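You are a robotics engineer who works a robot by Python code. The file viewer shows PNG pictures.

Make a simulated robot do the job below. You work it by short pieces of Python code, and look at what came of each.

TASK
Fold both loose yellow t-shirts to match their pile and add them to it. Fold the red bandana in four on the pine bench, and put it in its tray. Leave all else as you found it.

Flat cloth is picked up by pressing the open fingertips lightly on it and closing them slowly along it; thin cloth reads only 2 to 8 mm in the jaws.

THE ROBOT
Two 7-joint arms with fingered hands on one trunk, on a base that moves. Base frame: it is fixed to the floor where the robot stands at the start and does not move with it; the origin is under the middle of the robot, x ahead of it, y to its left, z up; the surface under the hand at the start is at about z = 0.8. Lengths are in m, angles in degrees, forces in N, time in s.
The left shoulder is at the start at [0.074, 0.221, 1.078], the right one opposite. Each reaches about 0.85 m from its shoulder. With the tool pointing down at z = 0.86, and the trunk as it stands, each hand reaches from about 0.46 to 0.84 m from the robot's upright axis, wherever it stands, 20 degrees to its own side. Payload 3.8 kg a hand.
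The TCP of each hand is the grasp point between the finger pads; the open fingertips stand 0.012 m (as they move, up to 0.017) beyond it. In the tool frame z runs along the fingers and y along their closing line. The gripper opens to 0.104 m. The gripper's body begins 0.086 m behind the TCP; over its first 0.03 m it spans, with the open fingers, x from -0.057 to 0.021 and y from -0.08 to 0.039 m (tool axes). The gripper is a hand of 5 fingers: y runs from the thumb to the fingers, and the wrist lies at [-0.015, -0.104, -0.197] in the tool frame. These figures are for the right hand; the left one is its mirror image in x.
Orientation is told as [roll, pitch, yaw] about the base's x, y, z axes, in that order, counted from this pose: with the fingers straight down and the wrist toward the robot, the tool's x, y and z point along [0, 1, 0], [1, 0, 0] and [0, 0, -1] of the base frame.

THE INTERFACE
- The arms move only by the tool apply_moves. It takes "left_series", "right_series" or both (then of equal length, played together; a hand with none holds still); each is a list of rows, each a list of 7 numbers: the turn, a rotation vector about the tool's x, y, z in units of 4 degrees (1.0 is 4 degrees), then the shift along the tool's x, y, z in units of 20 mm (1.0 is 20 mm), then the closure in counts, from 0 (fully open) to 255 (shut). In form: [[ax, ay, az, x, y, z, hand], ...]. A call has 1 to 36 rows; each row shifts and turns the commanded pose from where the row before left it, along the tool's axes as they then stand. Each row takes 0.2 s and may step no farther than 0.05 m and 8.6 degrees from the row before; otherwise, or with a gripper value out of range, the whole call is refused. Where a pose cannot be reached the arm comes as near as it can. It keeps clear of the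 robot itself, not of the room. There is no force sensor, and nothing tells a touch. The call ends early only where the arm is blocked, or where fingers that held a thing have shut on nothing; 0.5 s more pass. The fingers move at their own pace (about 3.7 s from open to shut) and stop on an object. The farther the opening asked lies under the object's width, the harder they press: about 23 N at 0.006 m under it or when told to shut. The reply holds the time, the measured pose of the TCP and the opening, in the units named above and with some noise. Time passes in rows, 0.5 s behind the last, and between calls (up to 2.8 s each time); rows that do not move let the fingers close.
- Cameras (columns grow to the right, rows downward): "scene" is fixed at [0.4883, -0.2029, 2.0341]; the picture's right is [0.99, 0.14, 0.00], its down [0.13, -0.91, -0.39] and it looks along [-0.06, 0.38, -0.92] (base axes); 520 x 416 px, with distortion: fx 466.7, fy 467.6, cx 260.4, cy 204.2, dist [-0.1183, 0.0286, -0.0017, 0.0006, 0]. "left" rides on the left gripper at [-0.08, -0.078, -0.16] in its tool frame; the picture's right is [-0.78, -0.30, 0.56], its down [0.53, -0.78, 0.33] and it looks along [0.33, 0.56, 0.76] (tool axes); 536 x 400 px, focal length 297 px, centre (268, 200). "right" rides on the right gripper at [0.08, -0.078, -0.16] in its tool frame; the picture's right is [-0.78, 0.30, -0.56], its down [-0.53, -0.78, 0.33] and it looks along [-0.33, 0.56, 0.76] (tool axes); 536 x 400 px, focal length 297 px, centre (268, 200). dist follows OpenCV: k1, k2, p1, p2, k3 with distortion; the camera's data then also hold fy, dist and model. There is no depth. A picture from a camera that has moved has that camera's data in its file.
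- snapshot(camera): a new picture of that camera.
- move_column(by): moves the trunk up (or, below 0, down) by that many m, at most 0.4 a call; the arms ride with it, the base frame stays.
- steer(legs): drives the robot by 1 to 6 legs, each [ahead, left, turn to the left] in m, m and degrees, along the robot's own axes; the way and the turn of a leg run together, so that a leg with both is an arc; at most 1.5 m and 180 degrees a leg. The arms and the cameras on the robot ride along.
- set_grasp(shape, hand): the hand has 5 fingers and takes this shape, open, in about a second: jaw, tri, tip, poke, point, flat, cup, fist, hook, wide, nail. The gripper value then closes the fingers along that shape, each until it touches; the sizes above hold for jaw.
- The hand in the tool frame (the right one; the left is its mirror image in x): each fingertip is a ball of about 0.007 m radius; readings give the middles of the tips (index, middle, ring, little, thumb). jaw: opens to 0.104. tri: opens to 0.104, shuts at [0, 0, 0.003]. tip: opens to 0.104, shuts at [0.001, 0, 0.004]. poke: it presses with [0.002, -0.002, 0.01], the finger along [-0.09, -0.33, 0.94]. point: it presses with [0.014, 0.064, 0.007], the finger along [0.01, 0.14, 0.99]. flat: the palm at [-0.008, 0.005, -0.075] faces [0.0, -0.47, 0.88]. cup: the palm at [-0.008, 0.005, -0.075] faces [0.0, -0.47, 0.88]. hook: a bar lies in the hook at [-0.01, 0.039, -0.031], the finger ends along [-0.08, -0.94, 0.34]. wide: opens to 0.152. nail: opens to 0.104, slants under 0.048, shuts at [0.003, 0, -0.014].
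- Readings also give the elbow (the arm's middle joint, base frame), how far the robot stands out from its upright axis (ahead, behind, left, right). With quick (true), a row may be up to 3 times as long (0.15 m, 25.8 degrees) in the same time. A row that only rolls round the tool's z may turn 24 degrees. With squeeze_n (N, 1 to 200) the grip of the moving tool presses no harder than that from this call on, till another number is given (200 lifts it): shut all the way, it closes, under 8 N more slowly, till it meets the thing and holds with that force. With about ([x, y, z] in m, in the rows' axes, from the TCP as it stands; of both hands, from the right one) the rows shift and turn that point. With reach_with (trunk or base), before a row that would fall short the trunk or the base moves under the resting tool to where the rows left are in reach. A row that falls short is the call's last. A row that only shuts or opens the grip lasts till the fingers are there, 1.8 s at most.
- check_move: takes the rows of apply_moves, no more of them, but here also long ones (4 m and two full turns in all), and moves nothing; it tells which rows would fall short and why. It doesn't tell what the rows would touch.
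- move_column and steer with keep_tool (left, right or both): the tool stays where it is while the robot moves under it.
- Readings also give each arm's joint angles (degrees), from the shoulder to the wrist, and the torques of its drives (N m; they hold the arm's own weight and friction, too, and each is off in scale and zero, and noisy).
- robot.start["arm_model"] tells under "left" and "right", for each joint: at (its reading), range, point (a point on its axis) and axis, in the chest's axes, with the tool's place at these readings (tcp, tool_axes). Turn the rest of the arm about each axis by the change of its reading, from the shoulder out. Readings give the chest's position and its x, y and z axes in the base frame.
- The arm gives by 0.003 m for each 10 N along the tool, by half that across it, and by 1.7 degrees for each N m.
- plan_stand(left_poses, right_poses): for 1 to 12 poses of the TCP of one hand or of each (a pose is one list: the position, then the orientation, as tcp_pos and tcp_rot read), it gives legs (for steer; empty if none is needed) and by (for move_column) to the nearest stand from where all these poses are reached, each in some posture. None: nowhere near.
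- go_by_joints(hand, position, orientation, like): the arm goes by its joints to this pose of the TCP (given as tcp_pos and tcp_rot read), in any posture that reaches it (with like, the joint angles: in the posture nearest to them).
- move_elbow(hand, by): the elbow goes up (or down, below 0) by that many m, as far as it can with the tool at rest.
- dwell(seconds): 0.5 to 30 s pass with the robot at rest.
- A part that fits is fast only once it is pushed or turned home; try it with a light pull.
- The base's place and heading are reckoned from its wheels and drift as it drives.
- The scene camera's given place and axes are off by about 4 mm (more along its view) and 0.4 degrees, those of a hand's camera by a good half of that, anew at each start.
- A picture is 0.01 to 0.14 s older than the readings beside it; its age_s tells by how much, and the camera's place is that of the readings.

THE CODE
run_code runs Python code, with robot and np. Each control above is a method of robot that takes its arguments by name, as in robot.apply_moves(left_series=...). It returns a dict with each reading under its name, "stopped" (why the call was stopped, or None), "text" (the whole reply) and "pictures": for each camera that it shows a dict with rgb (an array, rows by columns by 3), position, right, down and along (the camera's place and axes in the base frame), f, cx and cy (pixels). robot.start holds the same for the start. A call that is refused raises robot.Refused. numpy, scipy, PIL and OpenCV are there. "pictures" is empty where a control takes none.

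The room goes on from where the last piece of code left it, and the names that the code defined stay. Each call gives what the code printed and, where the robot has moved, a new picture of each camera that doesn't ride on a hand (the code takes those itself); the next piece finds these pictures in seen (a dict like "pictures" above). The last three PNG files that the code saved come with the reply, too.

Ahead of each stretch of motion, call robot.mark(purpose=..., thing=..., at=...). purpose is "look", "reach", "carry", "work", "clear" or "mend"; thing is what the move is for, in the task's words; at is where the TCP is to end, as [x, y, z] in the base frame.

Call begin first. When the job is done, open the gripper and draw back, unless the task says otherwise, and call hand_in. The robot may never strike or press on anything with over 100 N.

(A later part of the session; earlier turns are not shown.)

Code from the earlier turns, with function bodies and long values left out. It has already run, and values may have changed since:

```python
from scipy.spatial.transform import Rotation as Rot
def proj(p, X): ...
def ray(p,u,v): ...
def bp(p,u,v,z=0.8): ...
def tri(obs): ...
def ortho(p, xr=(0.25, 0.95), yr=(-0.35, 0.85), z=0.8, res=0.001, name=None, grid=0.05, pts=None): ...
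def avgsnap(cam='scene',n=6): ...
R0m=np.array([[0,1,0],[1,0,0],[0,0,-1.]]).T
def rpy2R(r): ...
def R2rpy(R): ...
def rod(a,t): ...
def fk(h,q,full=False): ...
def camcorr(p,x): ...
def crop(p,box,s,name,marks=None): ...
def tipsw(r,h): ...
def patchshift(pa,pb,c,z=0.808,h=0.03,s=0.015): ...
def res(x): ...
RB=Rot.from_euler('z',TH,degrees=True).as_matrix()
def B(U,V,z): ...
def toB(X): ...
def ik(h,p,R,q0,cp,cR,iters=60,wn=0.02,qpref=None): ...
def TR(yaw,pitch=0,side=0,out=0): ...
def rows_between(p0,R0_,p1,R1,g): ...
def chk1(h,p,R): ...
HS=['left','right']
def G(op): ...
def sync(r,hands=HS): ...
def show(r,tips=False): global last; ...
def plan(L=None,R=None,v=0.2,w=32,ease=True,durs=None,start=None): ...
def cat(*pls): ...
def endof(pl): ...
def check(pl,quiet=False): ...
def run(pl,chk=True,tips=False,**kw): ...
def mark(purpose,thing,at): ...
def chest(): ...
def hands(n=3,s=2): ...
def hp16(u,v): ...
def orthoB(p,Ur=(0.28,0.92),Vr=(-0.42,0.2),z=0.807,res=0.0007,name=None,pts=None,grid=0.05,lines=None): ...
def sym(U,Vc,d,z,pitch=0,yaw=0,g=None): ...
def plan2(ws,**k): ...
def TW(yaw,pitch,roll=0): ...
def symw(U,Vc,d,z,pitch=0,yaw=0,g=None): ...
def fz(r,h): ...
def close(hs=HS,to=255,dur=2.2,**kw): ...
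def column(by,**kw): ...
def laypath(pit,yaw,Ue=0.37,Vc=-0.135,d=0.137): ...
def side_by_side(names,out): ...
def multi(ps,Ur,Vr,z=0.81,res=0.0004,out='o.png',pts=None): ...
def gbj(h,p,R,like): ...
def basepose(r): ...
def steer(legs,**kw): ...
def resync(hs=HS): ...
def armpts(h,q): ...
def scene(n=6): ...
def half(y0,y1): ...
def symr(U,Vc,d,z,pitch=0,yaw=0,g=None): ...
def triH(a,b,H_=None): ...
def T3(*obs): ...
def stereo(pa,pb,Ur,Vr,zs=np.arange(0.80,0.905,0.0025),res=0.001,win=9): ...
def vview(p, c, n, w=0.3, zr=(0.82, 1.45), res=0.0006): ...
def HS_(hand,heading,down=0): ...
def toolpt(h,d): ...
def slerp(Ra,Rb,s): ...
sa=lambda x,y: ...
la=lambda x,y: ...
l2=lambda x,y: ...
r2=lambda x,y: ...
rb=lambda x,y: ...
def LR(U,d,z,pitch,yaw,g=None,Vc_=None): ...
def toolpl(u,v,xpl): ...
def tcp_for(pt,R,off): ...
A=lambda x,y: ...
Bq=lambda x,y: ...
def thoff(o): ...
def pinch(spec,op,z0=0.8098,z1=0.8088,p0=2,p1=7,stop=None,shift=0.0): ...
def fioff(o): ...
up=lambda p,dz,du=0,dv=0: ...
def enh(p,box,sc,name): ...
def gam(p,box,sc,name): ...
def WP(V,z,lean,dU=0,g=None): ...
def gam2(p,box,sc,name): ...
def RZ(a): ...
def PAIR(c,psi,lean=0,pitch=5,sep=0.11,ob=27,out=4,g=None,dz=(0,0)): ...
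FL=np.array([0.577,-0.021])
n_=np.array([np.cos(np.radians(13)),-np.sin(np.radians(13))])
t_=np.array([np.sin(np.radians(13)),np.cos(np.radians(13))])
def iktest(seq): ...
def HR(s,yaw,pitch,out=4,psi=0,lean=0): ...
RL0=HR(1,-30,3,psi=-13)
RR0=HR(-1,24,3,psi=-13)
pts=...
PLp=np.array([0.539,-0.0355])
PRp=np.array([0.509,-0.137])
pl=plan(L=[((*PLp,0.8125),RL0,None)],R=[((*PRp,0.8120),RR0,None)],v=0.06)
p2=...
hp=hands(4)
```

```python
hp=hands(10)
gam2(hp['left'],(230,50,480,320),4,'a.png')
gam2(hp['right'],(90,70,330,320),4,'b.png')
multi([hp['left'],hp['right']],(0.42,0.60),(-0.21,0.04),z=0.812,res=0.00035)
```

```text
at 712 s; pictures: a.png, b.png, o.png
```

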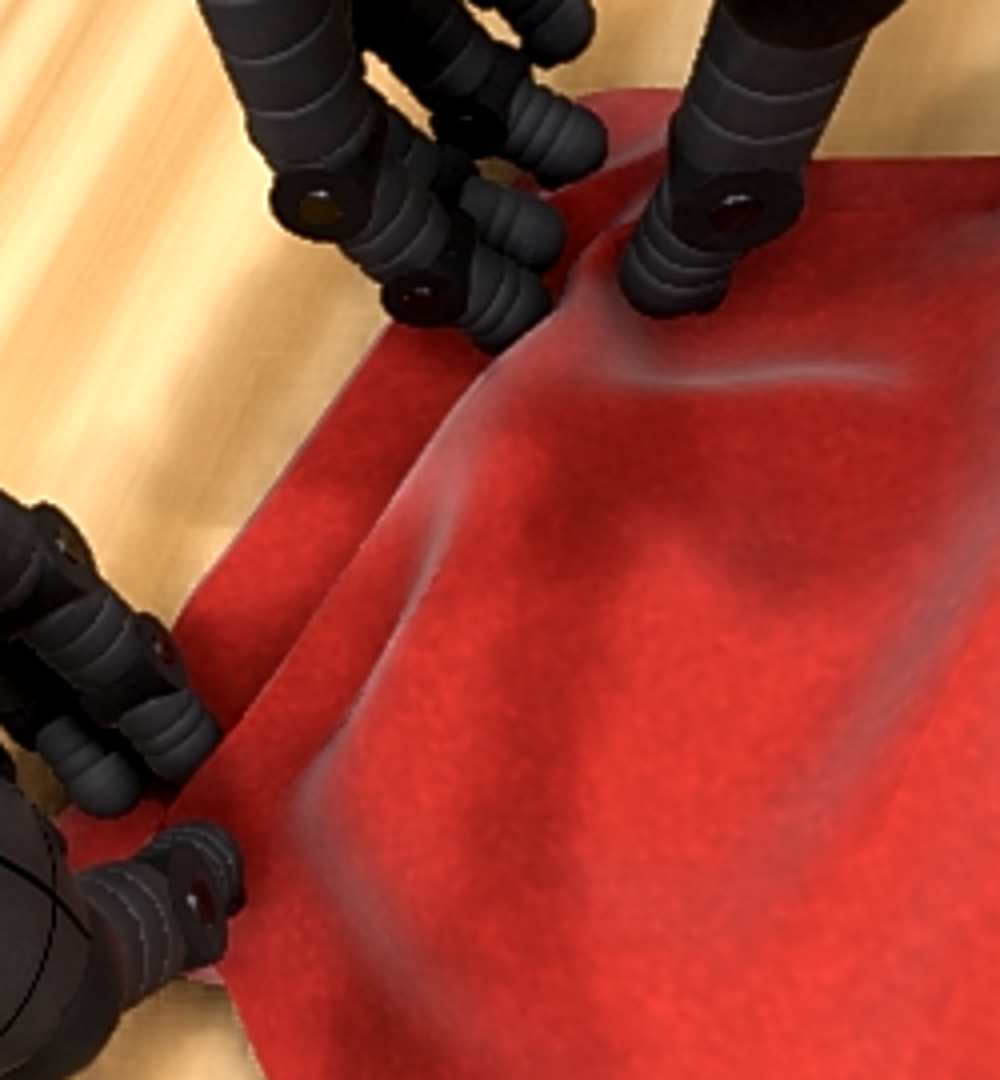

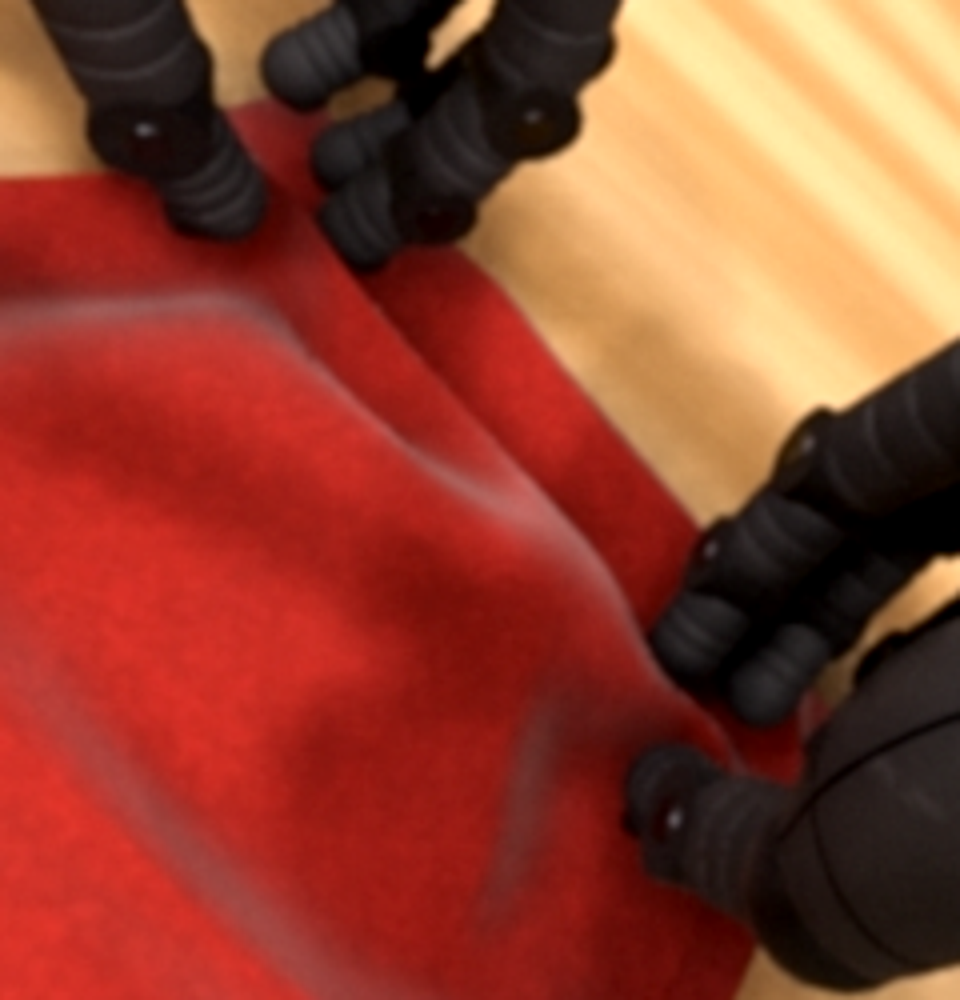

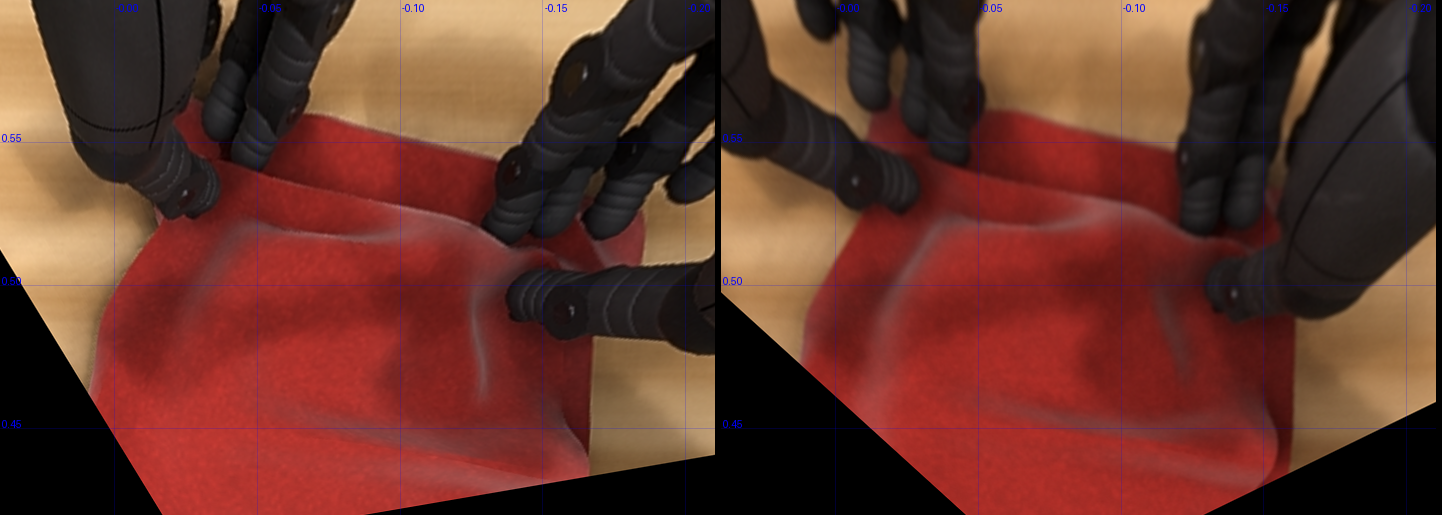

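```python
pl=plan(L=[((*PLp,0.8120),HR(1,-30,7,psi=-13),255)],R=[((*PRp,0.8110),HR(-1,24,7,psi=-13),255)],durs=[0.2],ease=False)
for h in HS:
    for row in pl[h]['rows']: row[6]=255
p2=plan(L=[(None,None,255)],R=[(None,None,255)],durs=[0.8],ease=False,start=endof(pl))
r=run(cat(pl,p2),chk=False,tips=True)
hp=hands(4)
```

```text
t 713.7 stopped None chest [-0.0066, 0.0666, 1.0872] base [-0.0384, 0.0624, 10.9]
  left B [ 0.5389 -0.0355  0.8149] err mm [-0.1 -0.   2.9] deg [-0.4  0.3  0.5] gap 0.0059 q [65.2, 14.3, -57.9, 90.8, 42.2, -64.1, 18.7] tq [12.58, -0.73, 4.84, 3.02, -0.36, -0.14, 0.06]
     tips [[-0.006, 0.0108, 0.0034], [0.0102, 0.0102, 0.0033], [0.0281, 0.0054, -0.0003], [0.0424, 0.0079, -0.0119], [-0.0006, -0.0018, 0.0004]]
  right B [ 0.5083 -0.1354  0.8129] err mm [-0.7  1.6  1.9] deg [ 0.1  0.5 -0. ] gap 0.0046 q [73.2, 70.6, -72.6, 121.6, 46.1, -51.4, 52.5] tq [8.74, 3.58, 4.01, 1.72, -0.45, -0.28, -0.09]
     tips [[0.0062, 0.0104, 0.0035], [-0.0109, 0.0083, 0.0024], [-0.0268, 0.0061, 0.0013], [-0.0433, 0.0067, -0.0121], [0.0011, -0.0009, -0.0002]]
at 714 s; pictures: scene, hands.png
```

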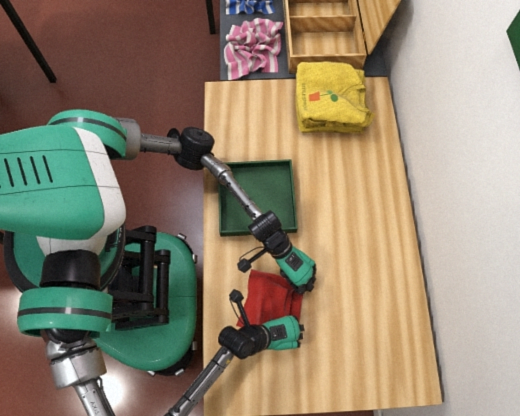

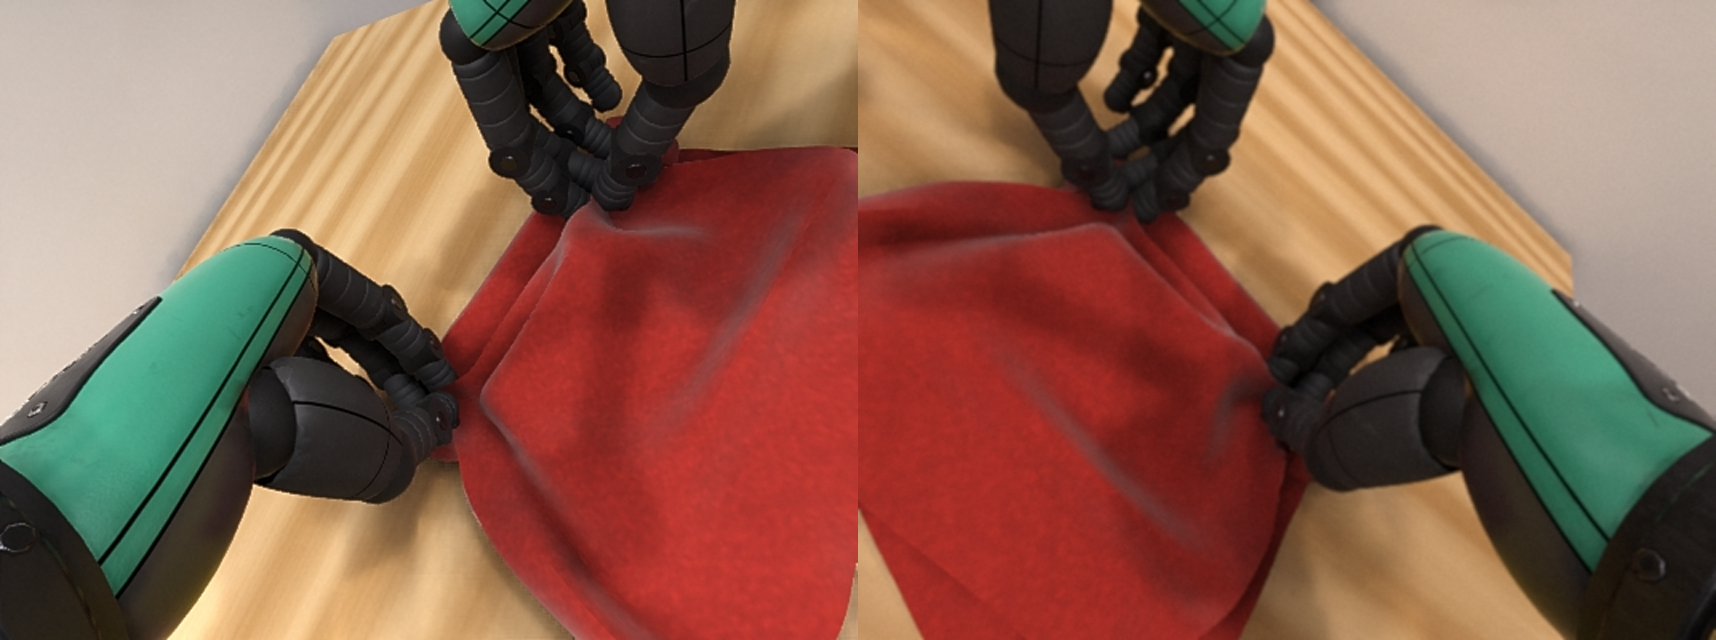

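```python
pl=plan(L=[((PLp[0]-0.012,PLp[1]+0.003,0.855),HR(1,-30,6,psi=-13),None)],R=[((PRp[0]-0.012,PRp[1]+0.003,0.855),HR(-1,24,6,psi=-13),None)],v=0.06)
r=run(pl,tips=True)
hp=hands(4)
ps=scene(4); crop(ps,(200,220,360,380),5,'s.png')
```

```text
t 715.7 stopped None chest [-0.0057, 0.0665, 1.0868] base [-0.0384, 0.0624, 10.9]
  left B [ 0.527  -0.0327  0.856 ] err mm [-0.  -0.2  1. ] deg [-0.3  0.4  0.5] gap 0.0055 q [68.9, 15.0, -56.9, 95.1, 44.9, -70.4, 21.3] tq [14.81, -2.35, 6.83, 3.99, -0.26, 0.6, 0.17]
     tips [[-0.0072, 0.0109, 0.0039], [0.0117, 0.0095, 0.003], [0.0276, 0.0053, 0.0003], [0.0433, 0.0067, -0.0113], [-0.0019, -0.0011, 0.0004]]
  right B [ 0.4964 -0.1331  0.8559] err mm [-0.6  0.9  0.9] deg [-0.2 -0.   0.1] gap 0.0044 q [76.9, 72.3, -69.1, 125.8, 52.3, -57.8, 51.0] tq [10.39, 2.87, 5.5, 1.95, -0.59, 0.53, 0.0]
     tips [[0.0062, 0.0104, 0.0035], [-0.0108, 0.0082, 0.0015], [-0.0283, 0.0051, 0.0003], [-0.0433, 0.0067, -0.0121], [0.0011, -0.0009, -0.0002]]
at 716 s; pictures: scene, hands.png, s.png
```

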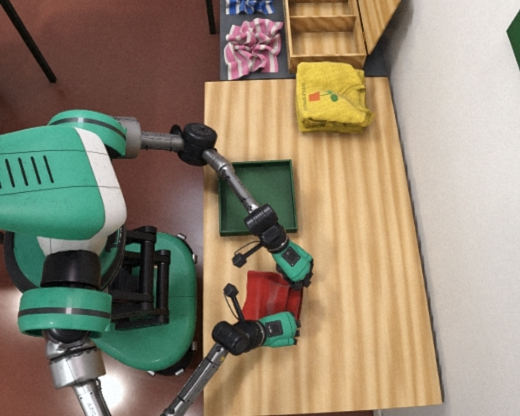

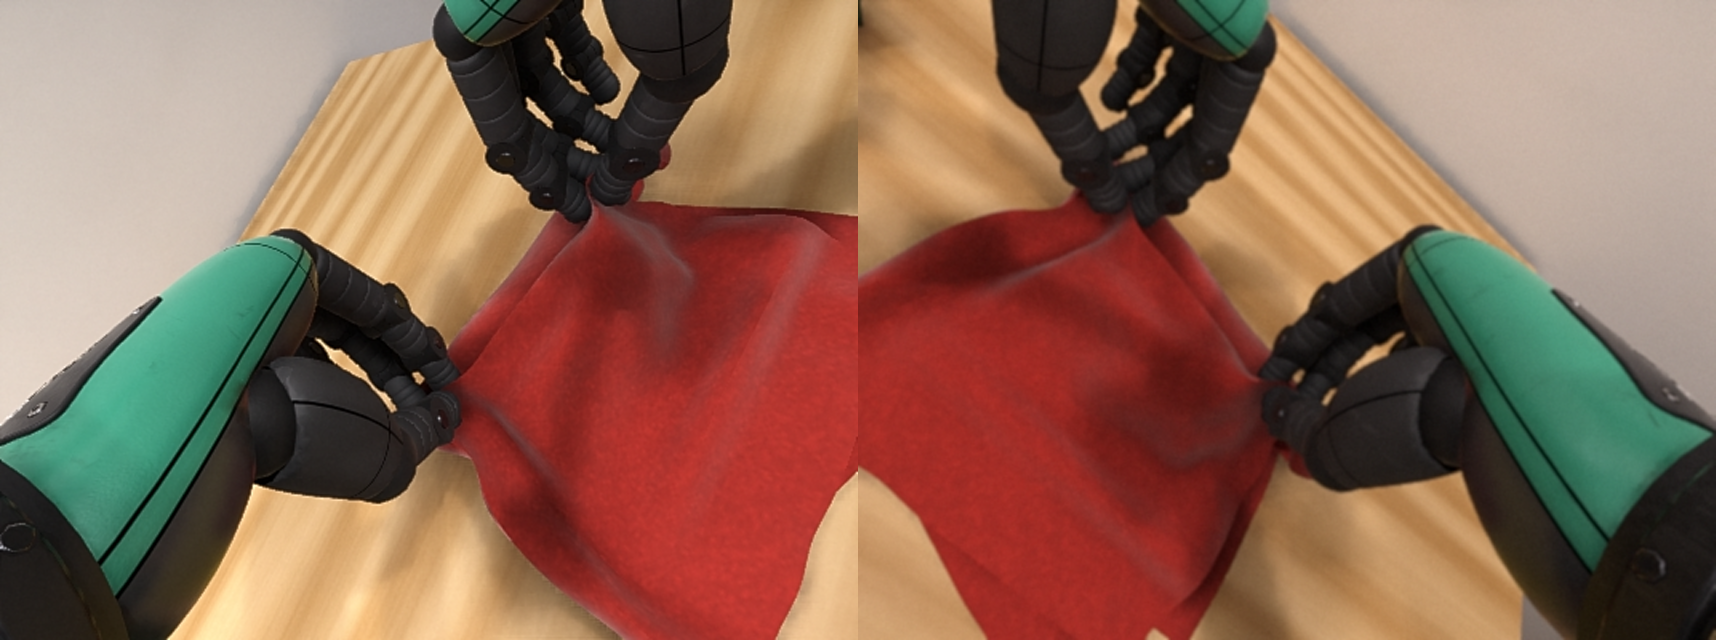

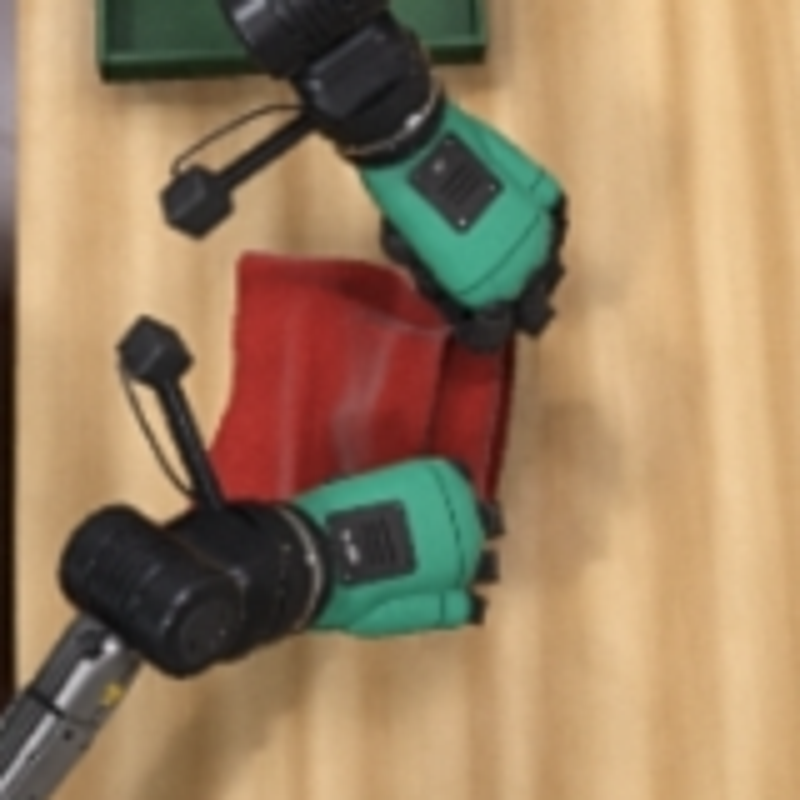

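```python
ps=scene(16); gam2(ps,(235,255,325,345),10,'s.png')
hp=hands(10)
gam2(hp['left'],(250,60,536,330),4,'a.png')
gam2(hp['right'],(60,90,330,400),4,'b.png')
```

```text
at 716 s; pictures: hands.png, a.png, b.png
```

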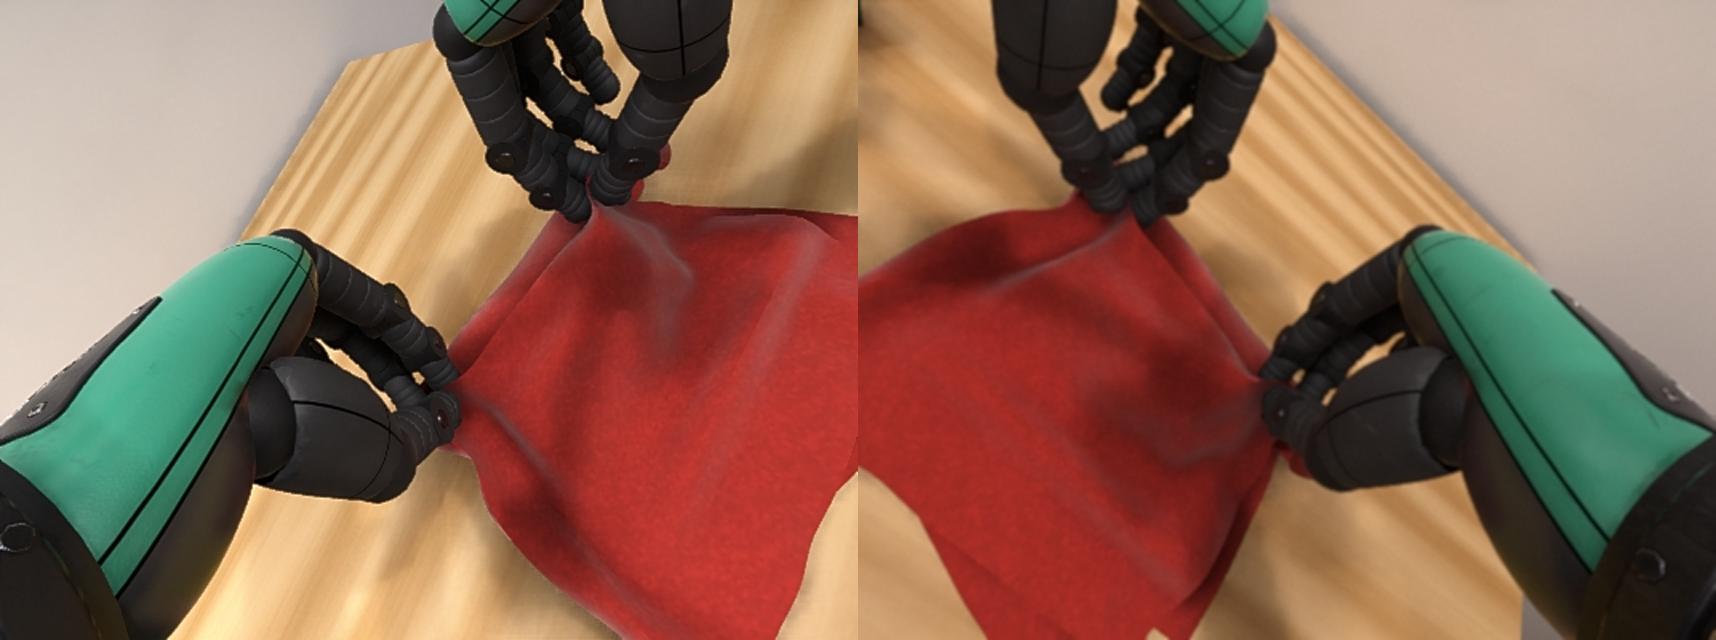

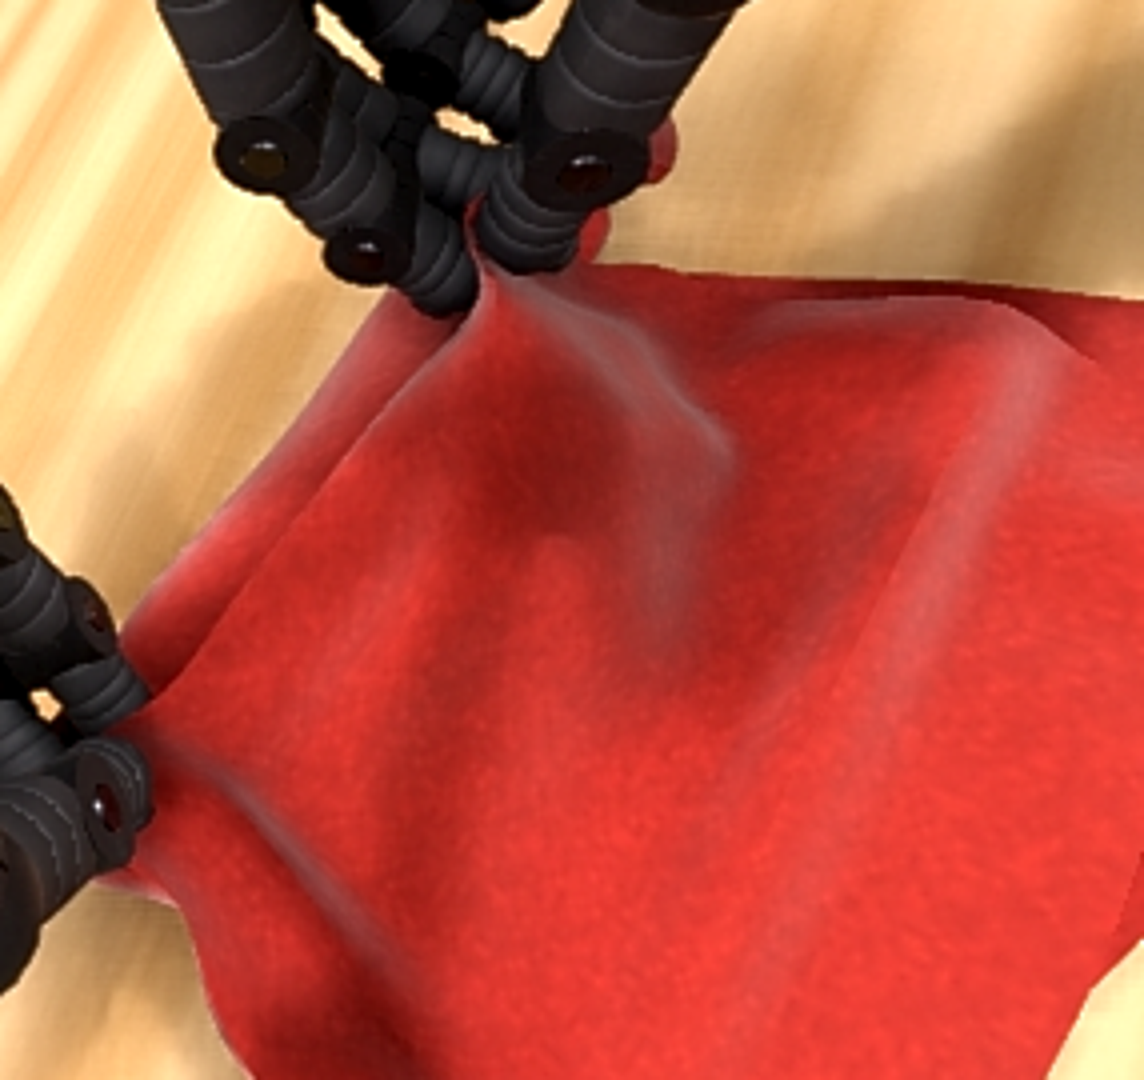

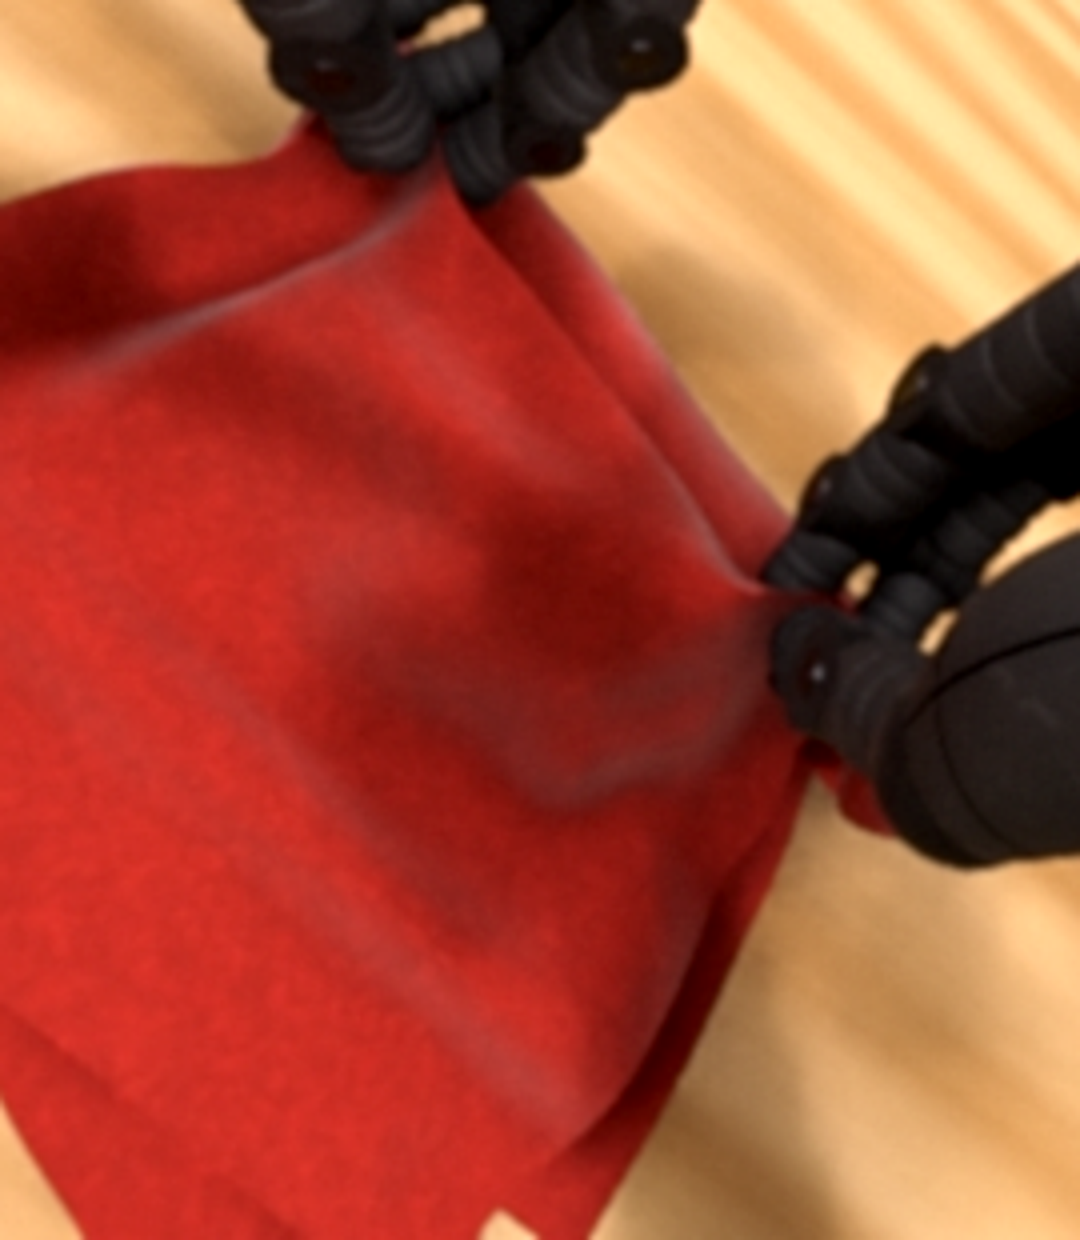

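```python
gam2(ps,(235,255,325,345),10,'s.png')
orthoB(ps,(0.36,0.62),(-0.22,0.06),z=0.81,res=0.0003,name='o.png')
```

```text
at 716 s; pictures: s.png, o.png
```

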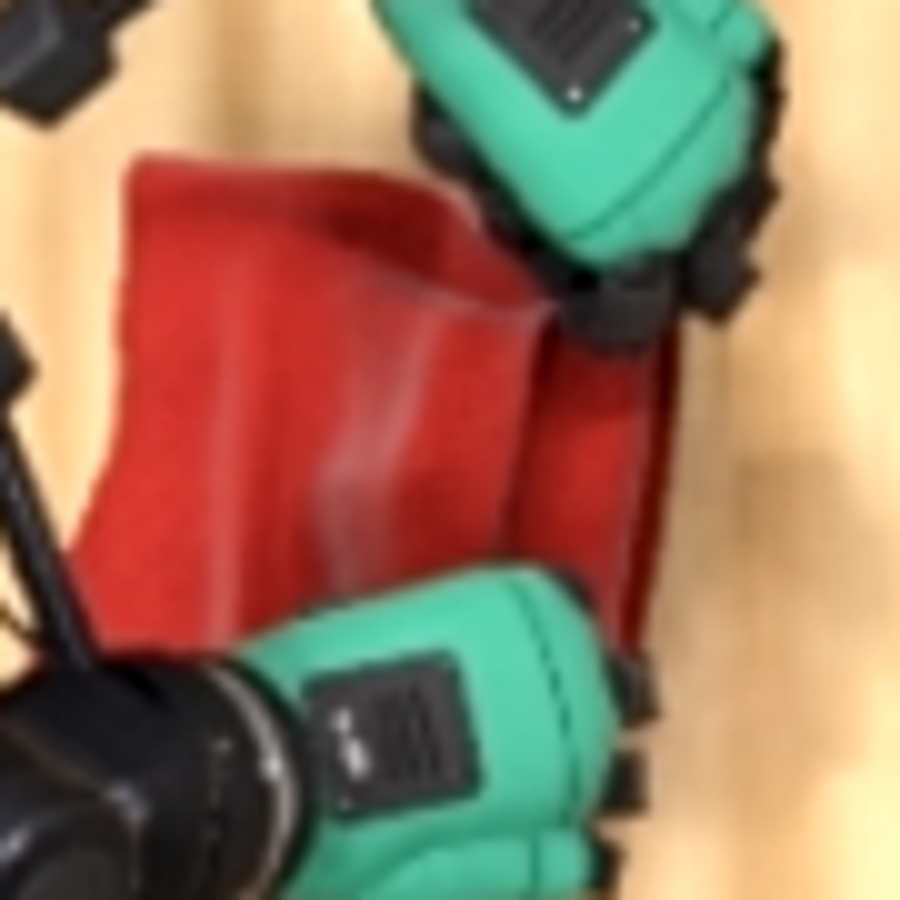

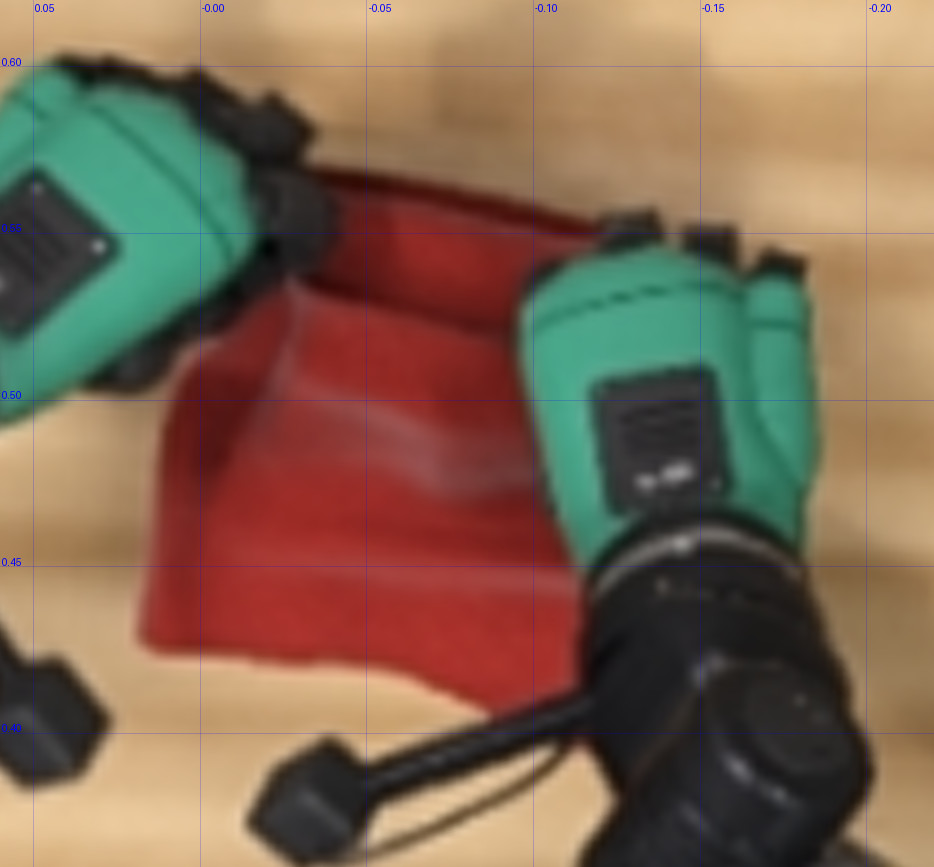

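```python
def yth(o): return -np.interp(o,[0,0.005,0.015,0.024,0.033,0.044,0.06,0.104],[0.001,0.001,0.008,0.017,0.024,0.031,0.039,0.06])
def zth(o): return np.interp(o,[0,0.005,0.015,0.033,0.06],[0,0,0.0015,0.003,0.003])
def TH_(pt,R,o,g=None): return (tcp_for(pt,R,(0,yth(o),zth(o))),R,G(o) if g is None else g)
tL=(0.528,-0.033,0.8110); tR=(0.498,-0.135,0.8100)
HL=lambda p:HR(1,-30,p,psi=-13); HRr=lambda p:HR(-1,24,p,psi=-13)
mark('mend','red bandana',tL)
p1=plan(L=[TH_(up(tL,0.001),HL(6),0,255)],R=[TH_(up(tR,0.001),HRr(6),0,255)],v=0.07)
p2=plan(L=[TH_(tL,HL(6),0.015),TH_(tL,HL(5),0.031),TH_(tL,HL(13),0.05)],
        R=[TH_(tR,HRr(6),0.015),TH_(tR,HRr(5),0.031),TH_(tR,HRr(13),0.05)],durs=[0.6,0.8,0.9],ease=False,start=endof(p1))
r=run(cat(p1,p2),tips=True)
hp=hands(5)
multi([hp['left'],hp['right']],(0.38,0.62),(-0.22,0.05),z=0.812,res=0.0004)
```

```text
t 719.8 stopped None chest [-0.0062, 0.0666, 1.087] base [-0.0384, 0.0624, 10.9]
  left B [ 0.5518 -0.054   0.8234] err mm [-0.4  0.6  1.9] deg [-0.   0.4  0.4] gap 0.0517 q [64.7, 13.0, -58.1, 89.9, 38.6, -58.6, 20.0] tq [13.52, -2.43, 5.34, 4.24, -0.15, 0.69, 0.15]
     tips [[-0.0059, 0.0317, 0.0044], [0.0108, 0.0322, 0.0036], [0.0284, 0.0325, -0.0003], [0.0429, 0.0345, -0.0116], [-0.0001, -0.0354, 0.0022]]
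  right B [ 0.5297 -0.1289  0.8215] err mm [-0.3  0.7  1. ] deg [0.1 0.4 0. ] gap 0.051 q [72.5, 69.3, -72.6, 120.9, 38.3, -48.2, 57.3] tq [9.95, 2.6, 5.19, 2.66, -0.64, 0.61, 0.0]
     tips [[0.0065, 0.0321, 0.0049], [-0.0117, 0.0317, 0.0037], [-0.0282, 0.0329, -0.0005], [-0.0424, 0.0334, -0.0115], [0.0, -0.0346, 0.0032]]
at 720 s; pictures: scene, hands.png, o.png
```

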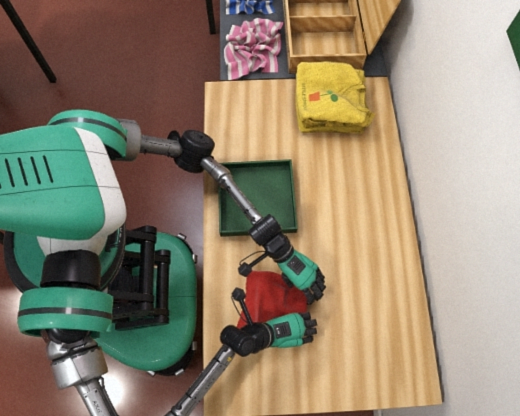

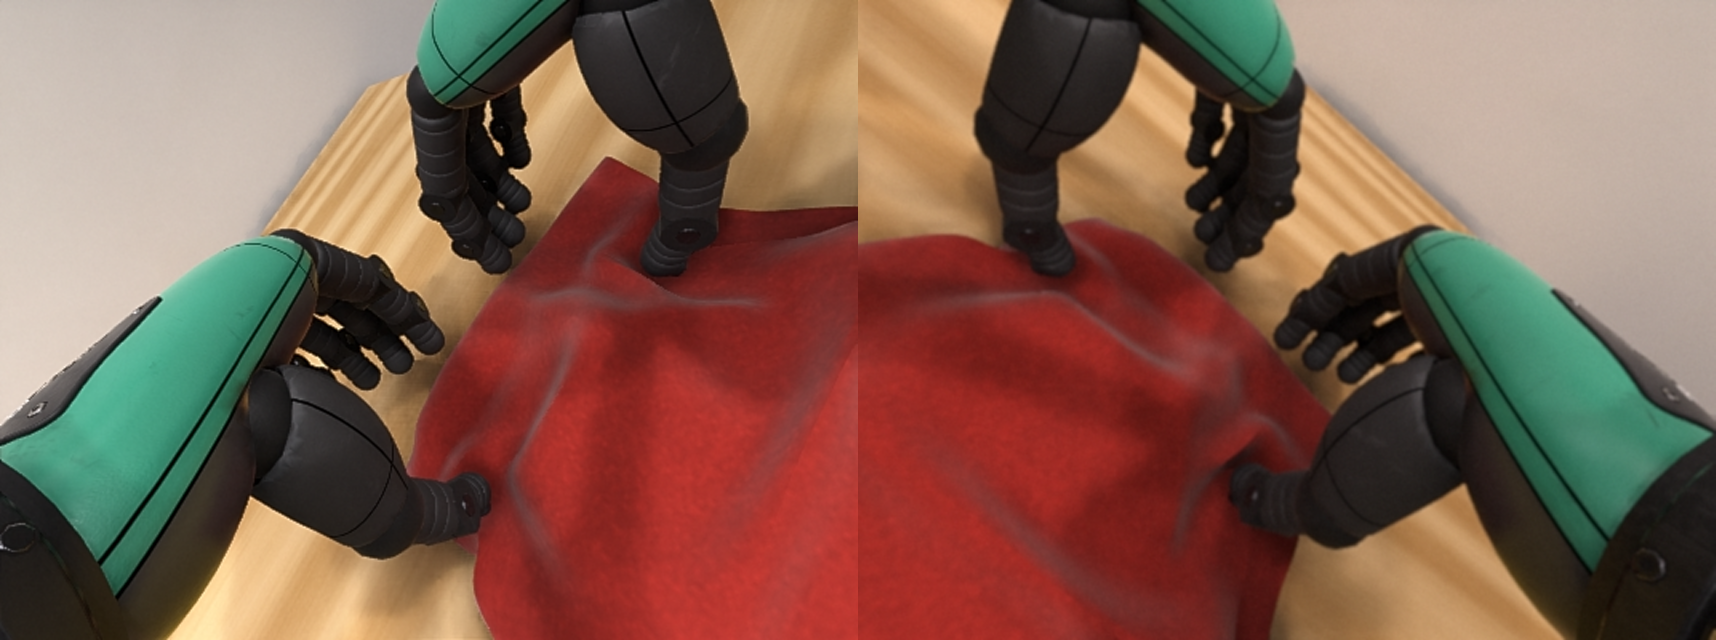

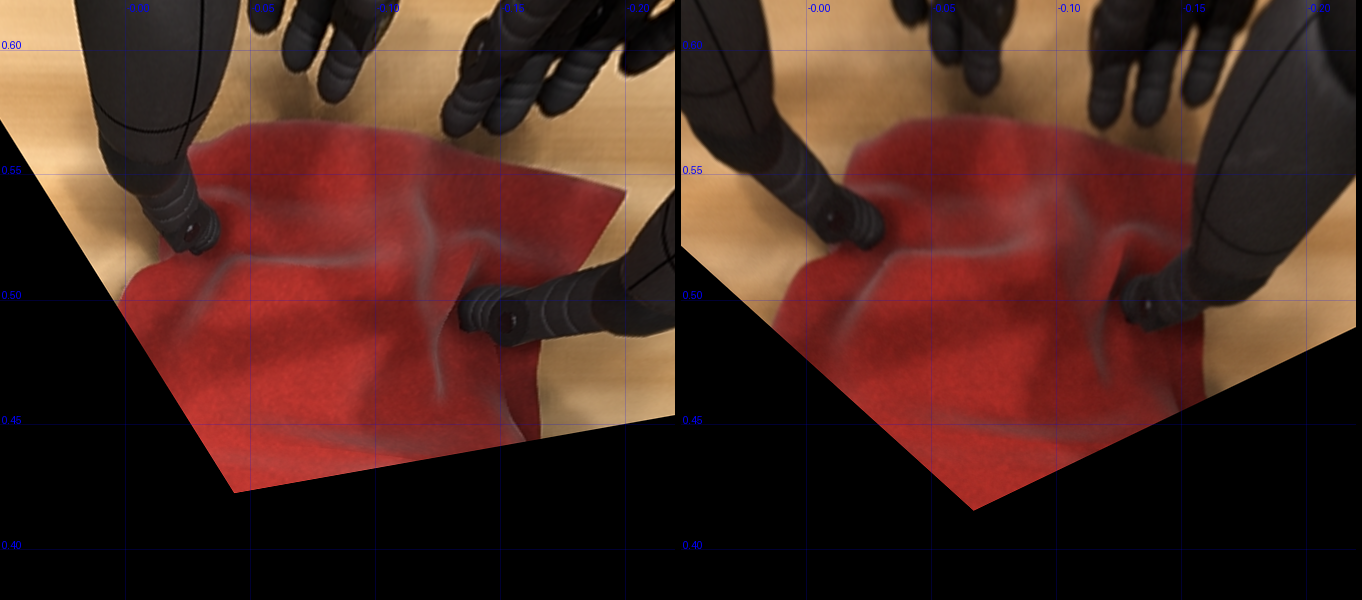

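```python
tL=(0.528,-0.033,0.8102); tR=(0.498,-0.135,0.8092)
p1=plan(L=[TH_(tL,HL(8),0.056),TH_(tL,HL(-1),0.056)],R=[TH_(tR,HRr(8),0.059),TH_(tR,HRr(-1),0.059)],durs=[0.5,0.6],ease=False)
p2=plan(L=[TH_(tL,HL(-1),0.044),TH_(tL,HL(-1),0.033),TH_(tL,HL(0),0.024),TH_(tL,HL(2),0.018)],
        R=[TH_(tR,HRr(-1),0.044),TH_(tR,HRr(-1),0.033),TH_(tR,HRr(0),0.024),TH_(tR,HRr(2),0.018)],durs=[0.8,0.7,0.6,0.5],ease=False,start=endof(p1))
r=run(cat(p1,p2),tips=True)
ps=scene(8)
hp=hands(8)
gam2(hp['left'],(230,50,480,320),4,'a.png')
gam2(hp['right'],(90,70,330,320),4,'b.png')
gam2(ps,(235,255,325,345),10,'s.png')
```

```text
t 724.5 stopped None chest [-0.0062, 0.0667, 1.0869] base [-0.0384, 0.0624, 10.9]
  left B [ 0.5366 -0.0399  0.814 ] err mm [0.5 0.5 1.7] deg [-0.1  0.5  0.3] gap 0.0117 q [68.9, 11.6, -59.6, 86.7, 45.1, -68.6, 18.7] tq [14.25, -2.51, 5.73, 3.6, -0.11, 0.3, 0.08]
     tips [[-0.0057, 0.0106, 0.0023], [0.0104, 0.012, 0.0033], [0.0271, 0.0084, 0.0004], [0.0428, 0.0109, -0.0121], [-0.0017, -0.0063, 0.0004]]
  right B [ 0.5091 -0.1314  0.814 ] err mm [0.4 1.7 2.7] deg [0.1 0.1 0. ] gap 0.0194 q [75.5, 67.3, -72.2, 118.7, 52.6, -56.9, 48.3] tq [9.07, 2.26, 3.54, 2.19, -0.14, -0.02, -0.13]
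     tips [[0.0064, 0.0159, 0.0034], [-0.0113, 0.0159, 0.0041], [-0.0267, 0.0164, -0.0002], [-0.0429, 0.0187, -0.0117], [0.0001, -0.017, 0.0026]]
at 725 s; pictures: scene, a.png, b.png, s.png
```

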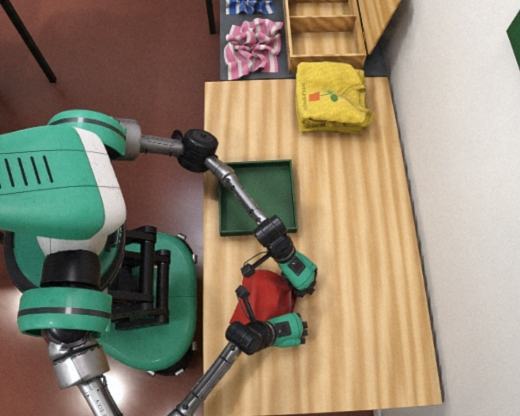

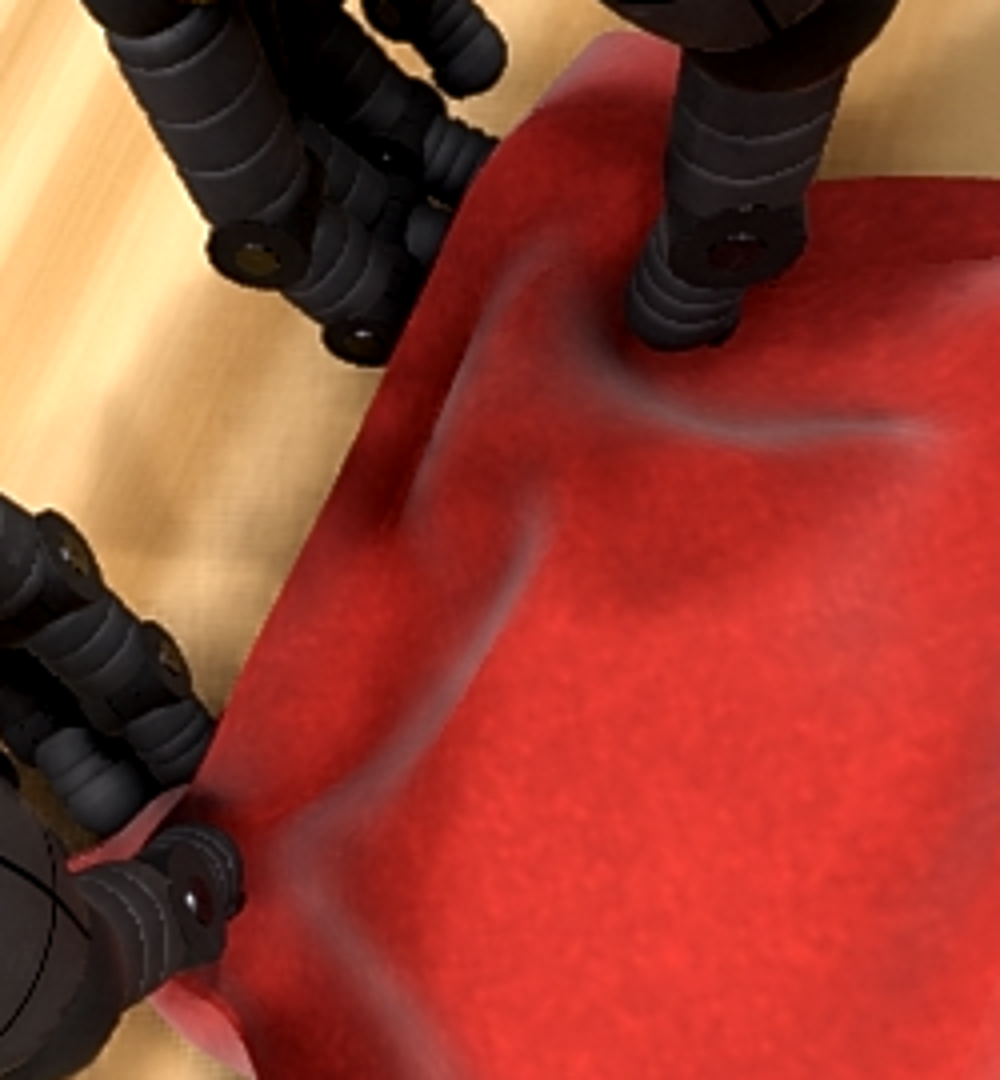

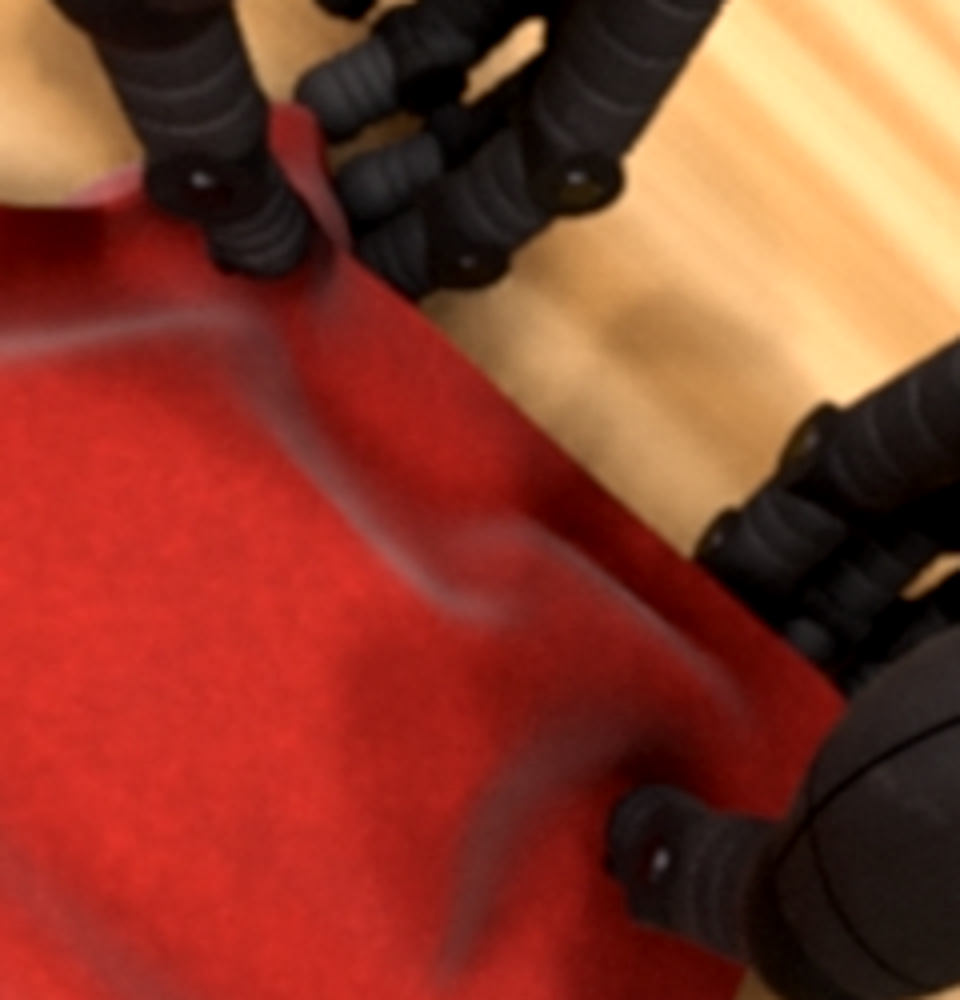

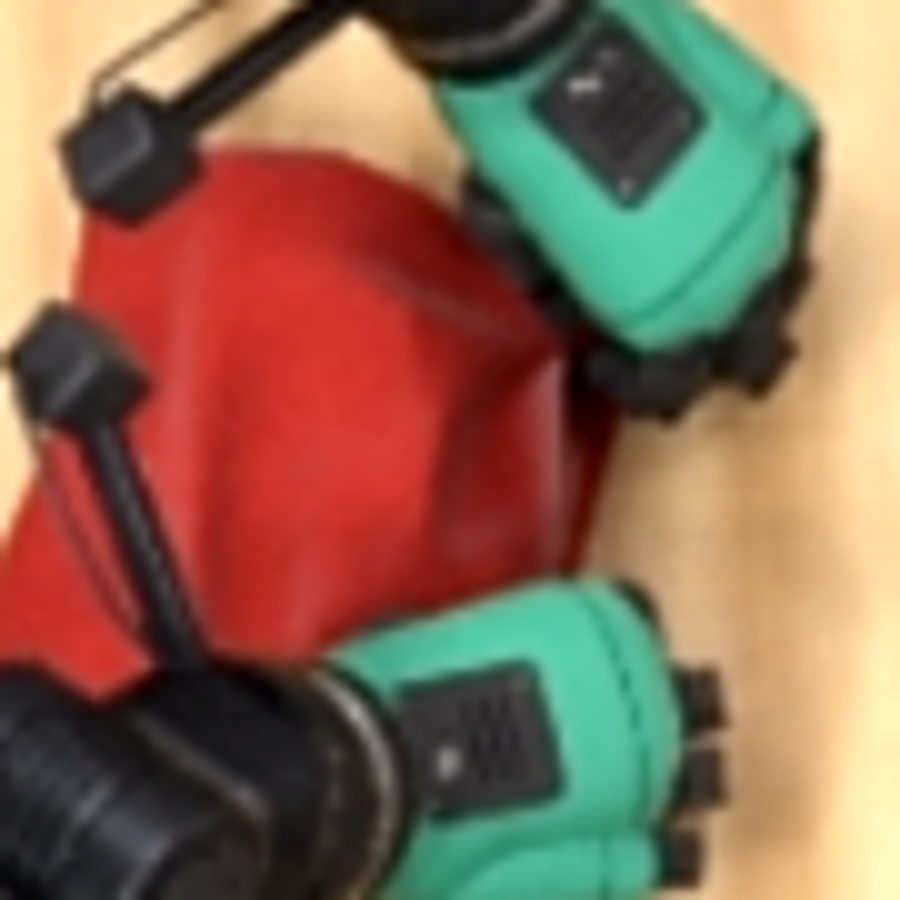

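```python
ps=scene(16)
orthoB(ps,(0.33,0.62),(-0.22,0.06),z=0.81,res=0.0003,name='s.png')
multi([hp['left'],hp['right']],(0.36,0.60),(-0.22,0.05),z=0.812,res=0.0004)
hp=hands(8)
```

```text
at 725 s; pictures: s.png, o.png, hands.png
```

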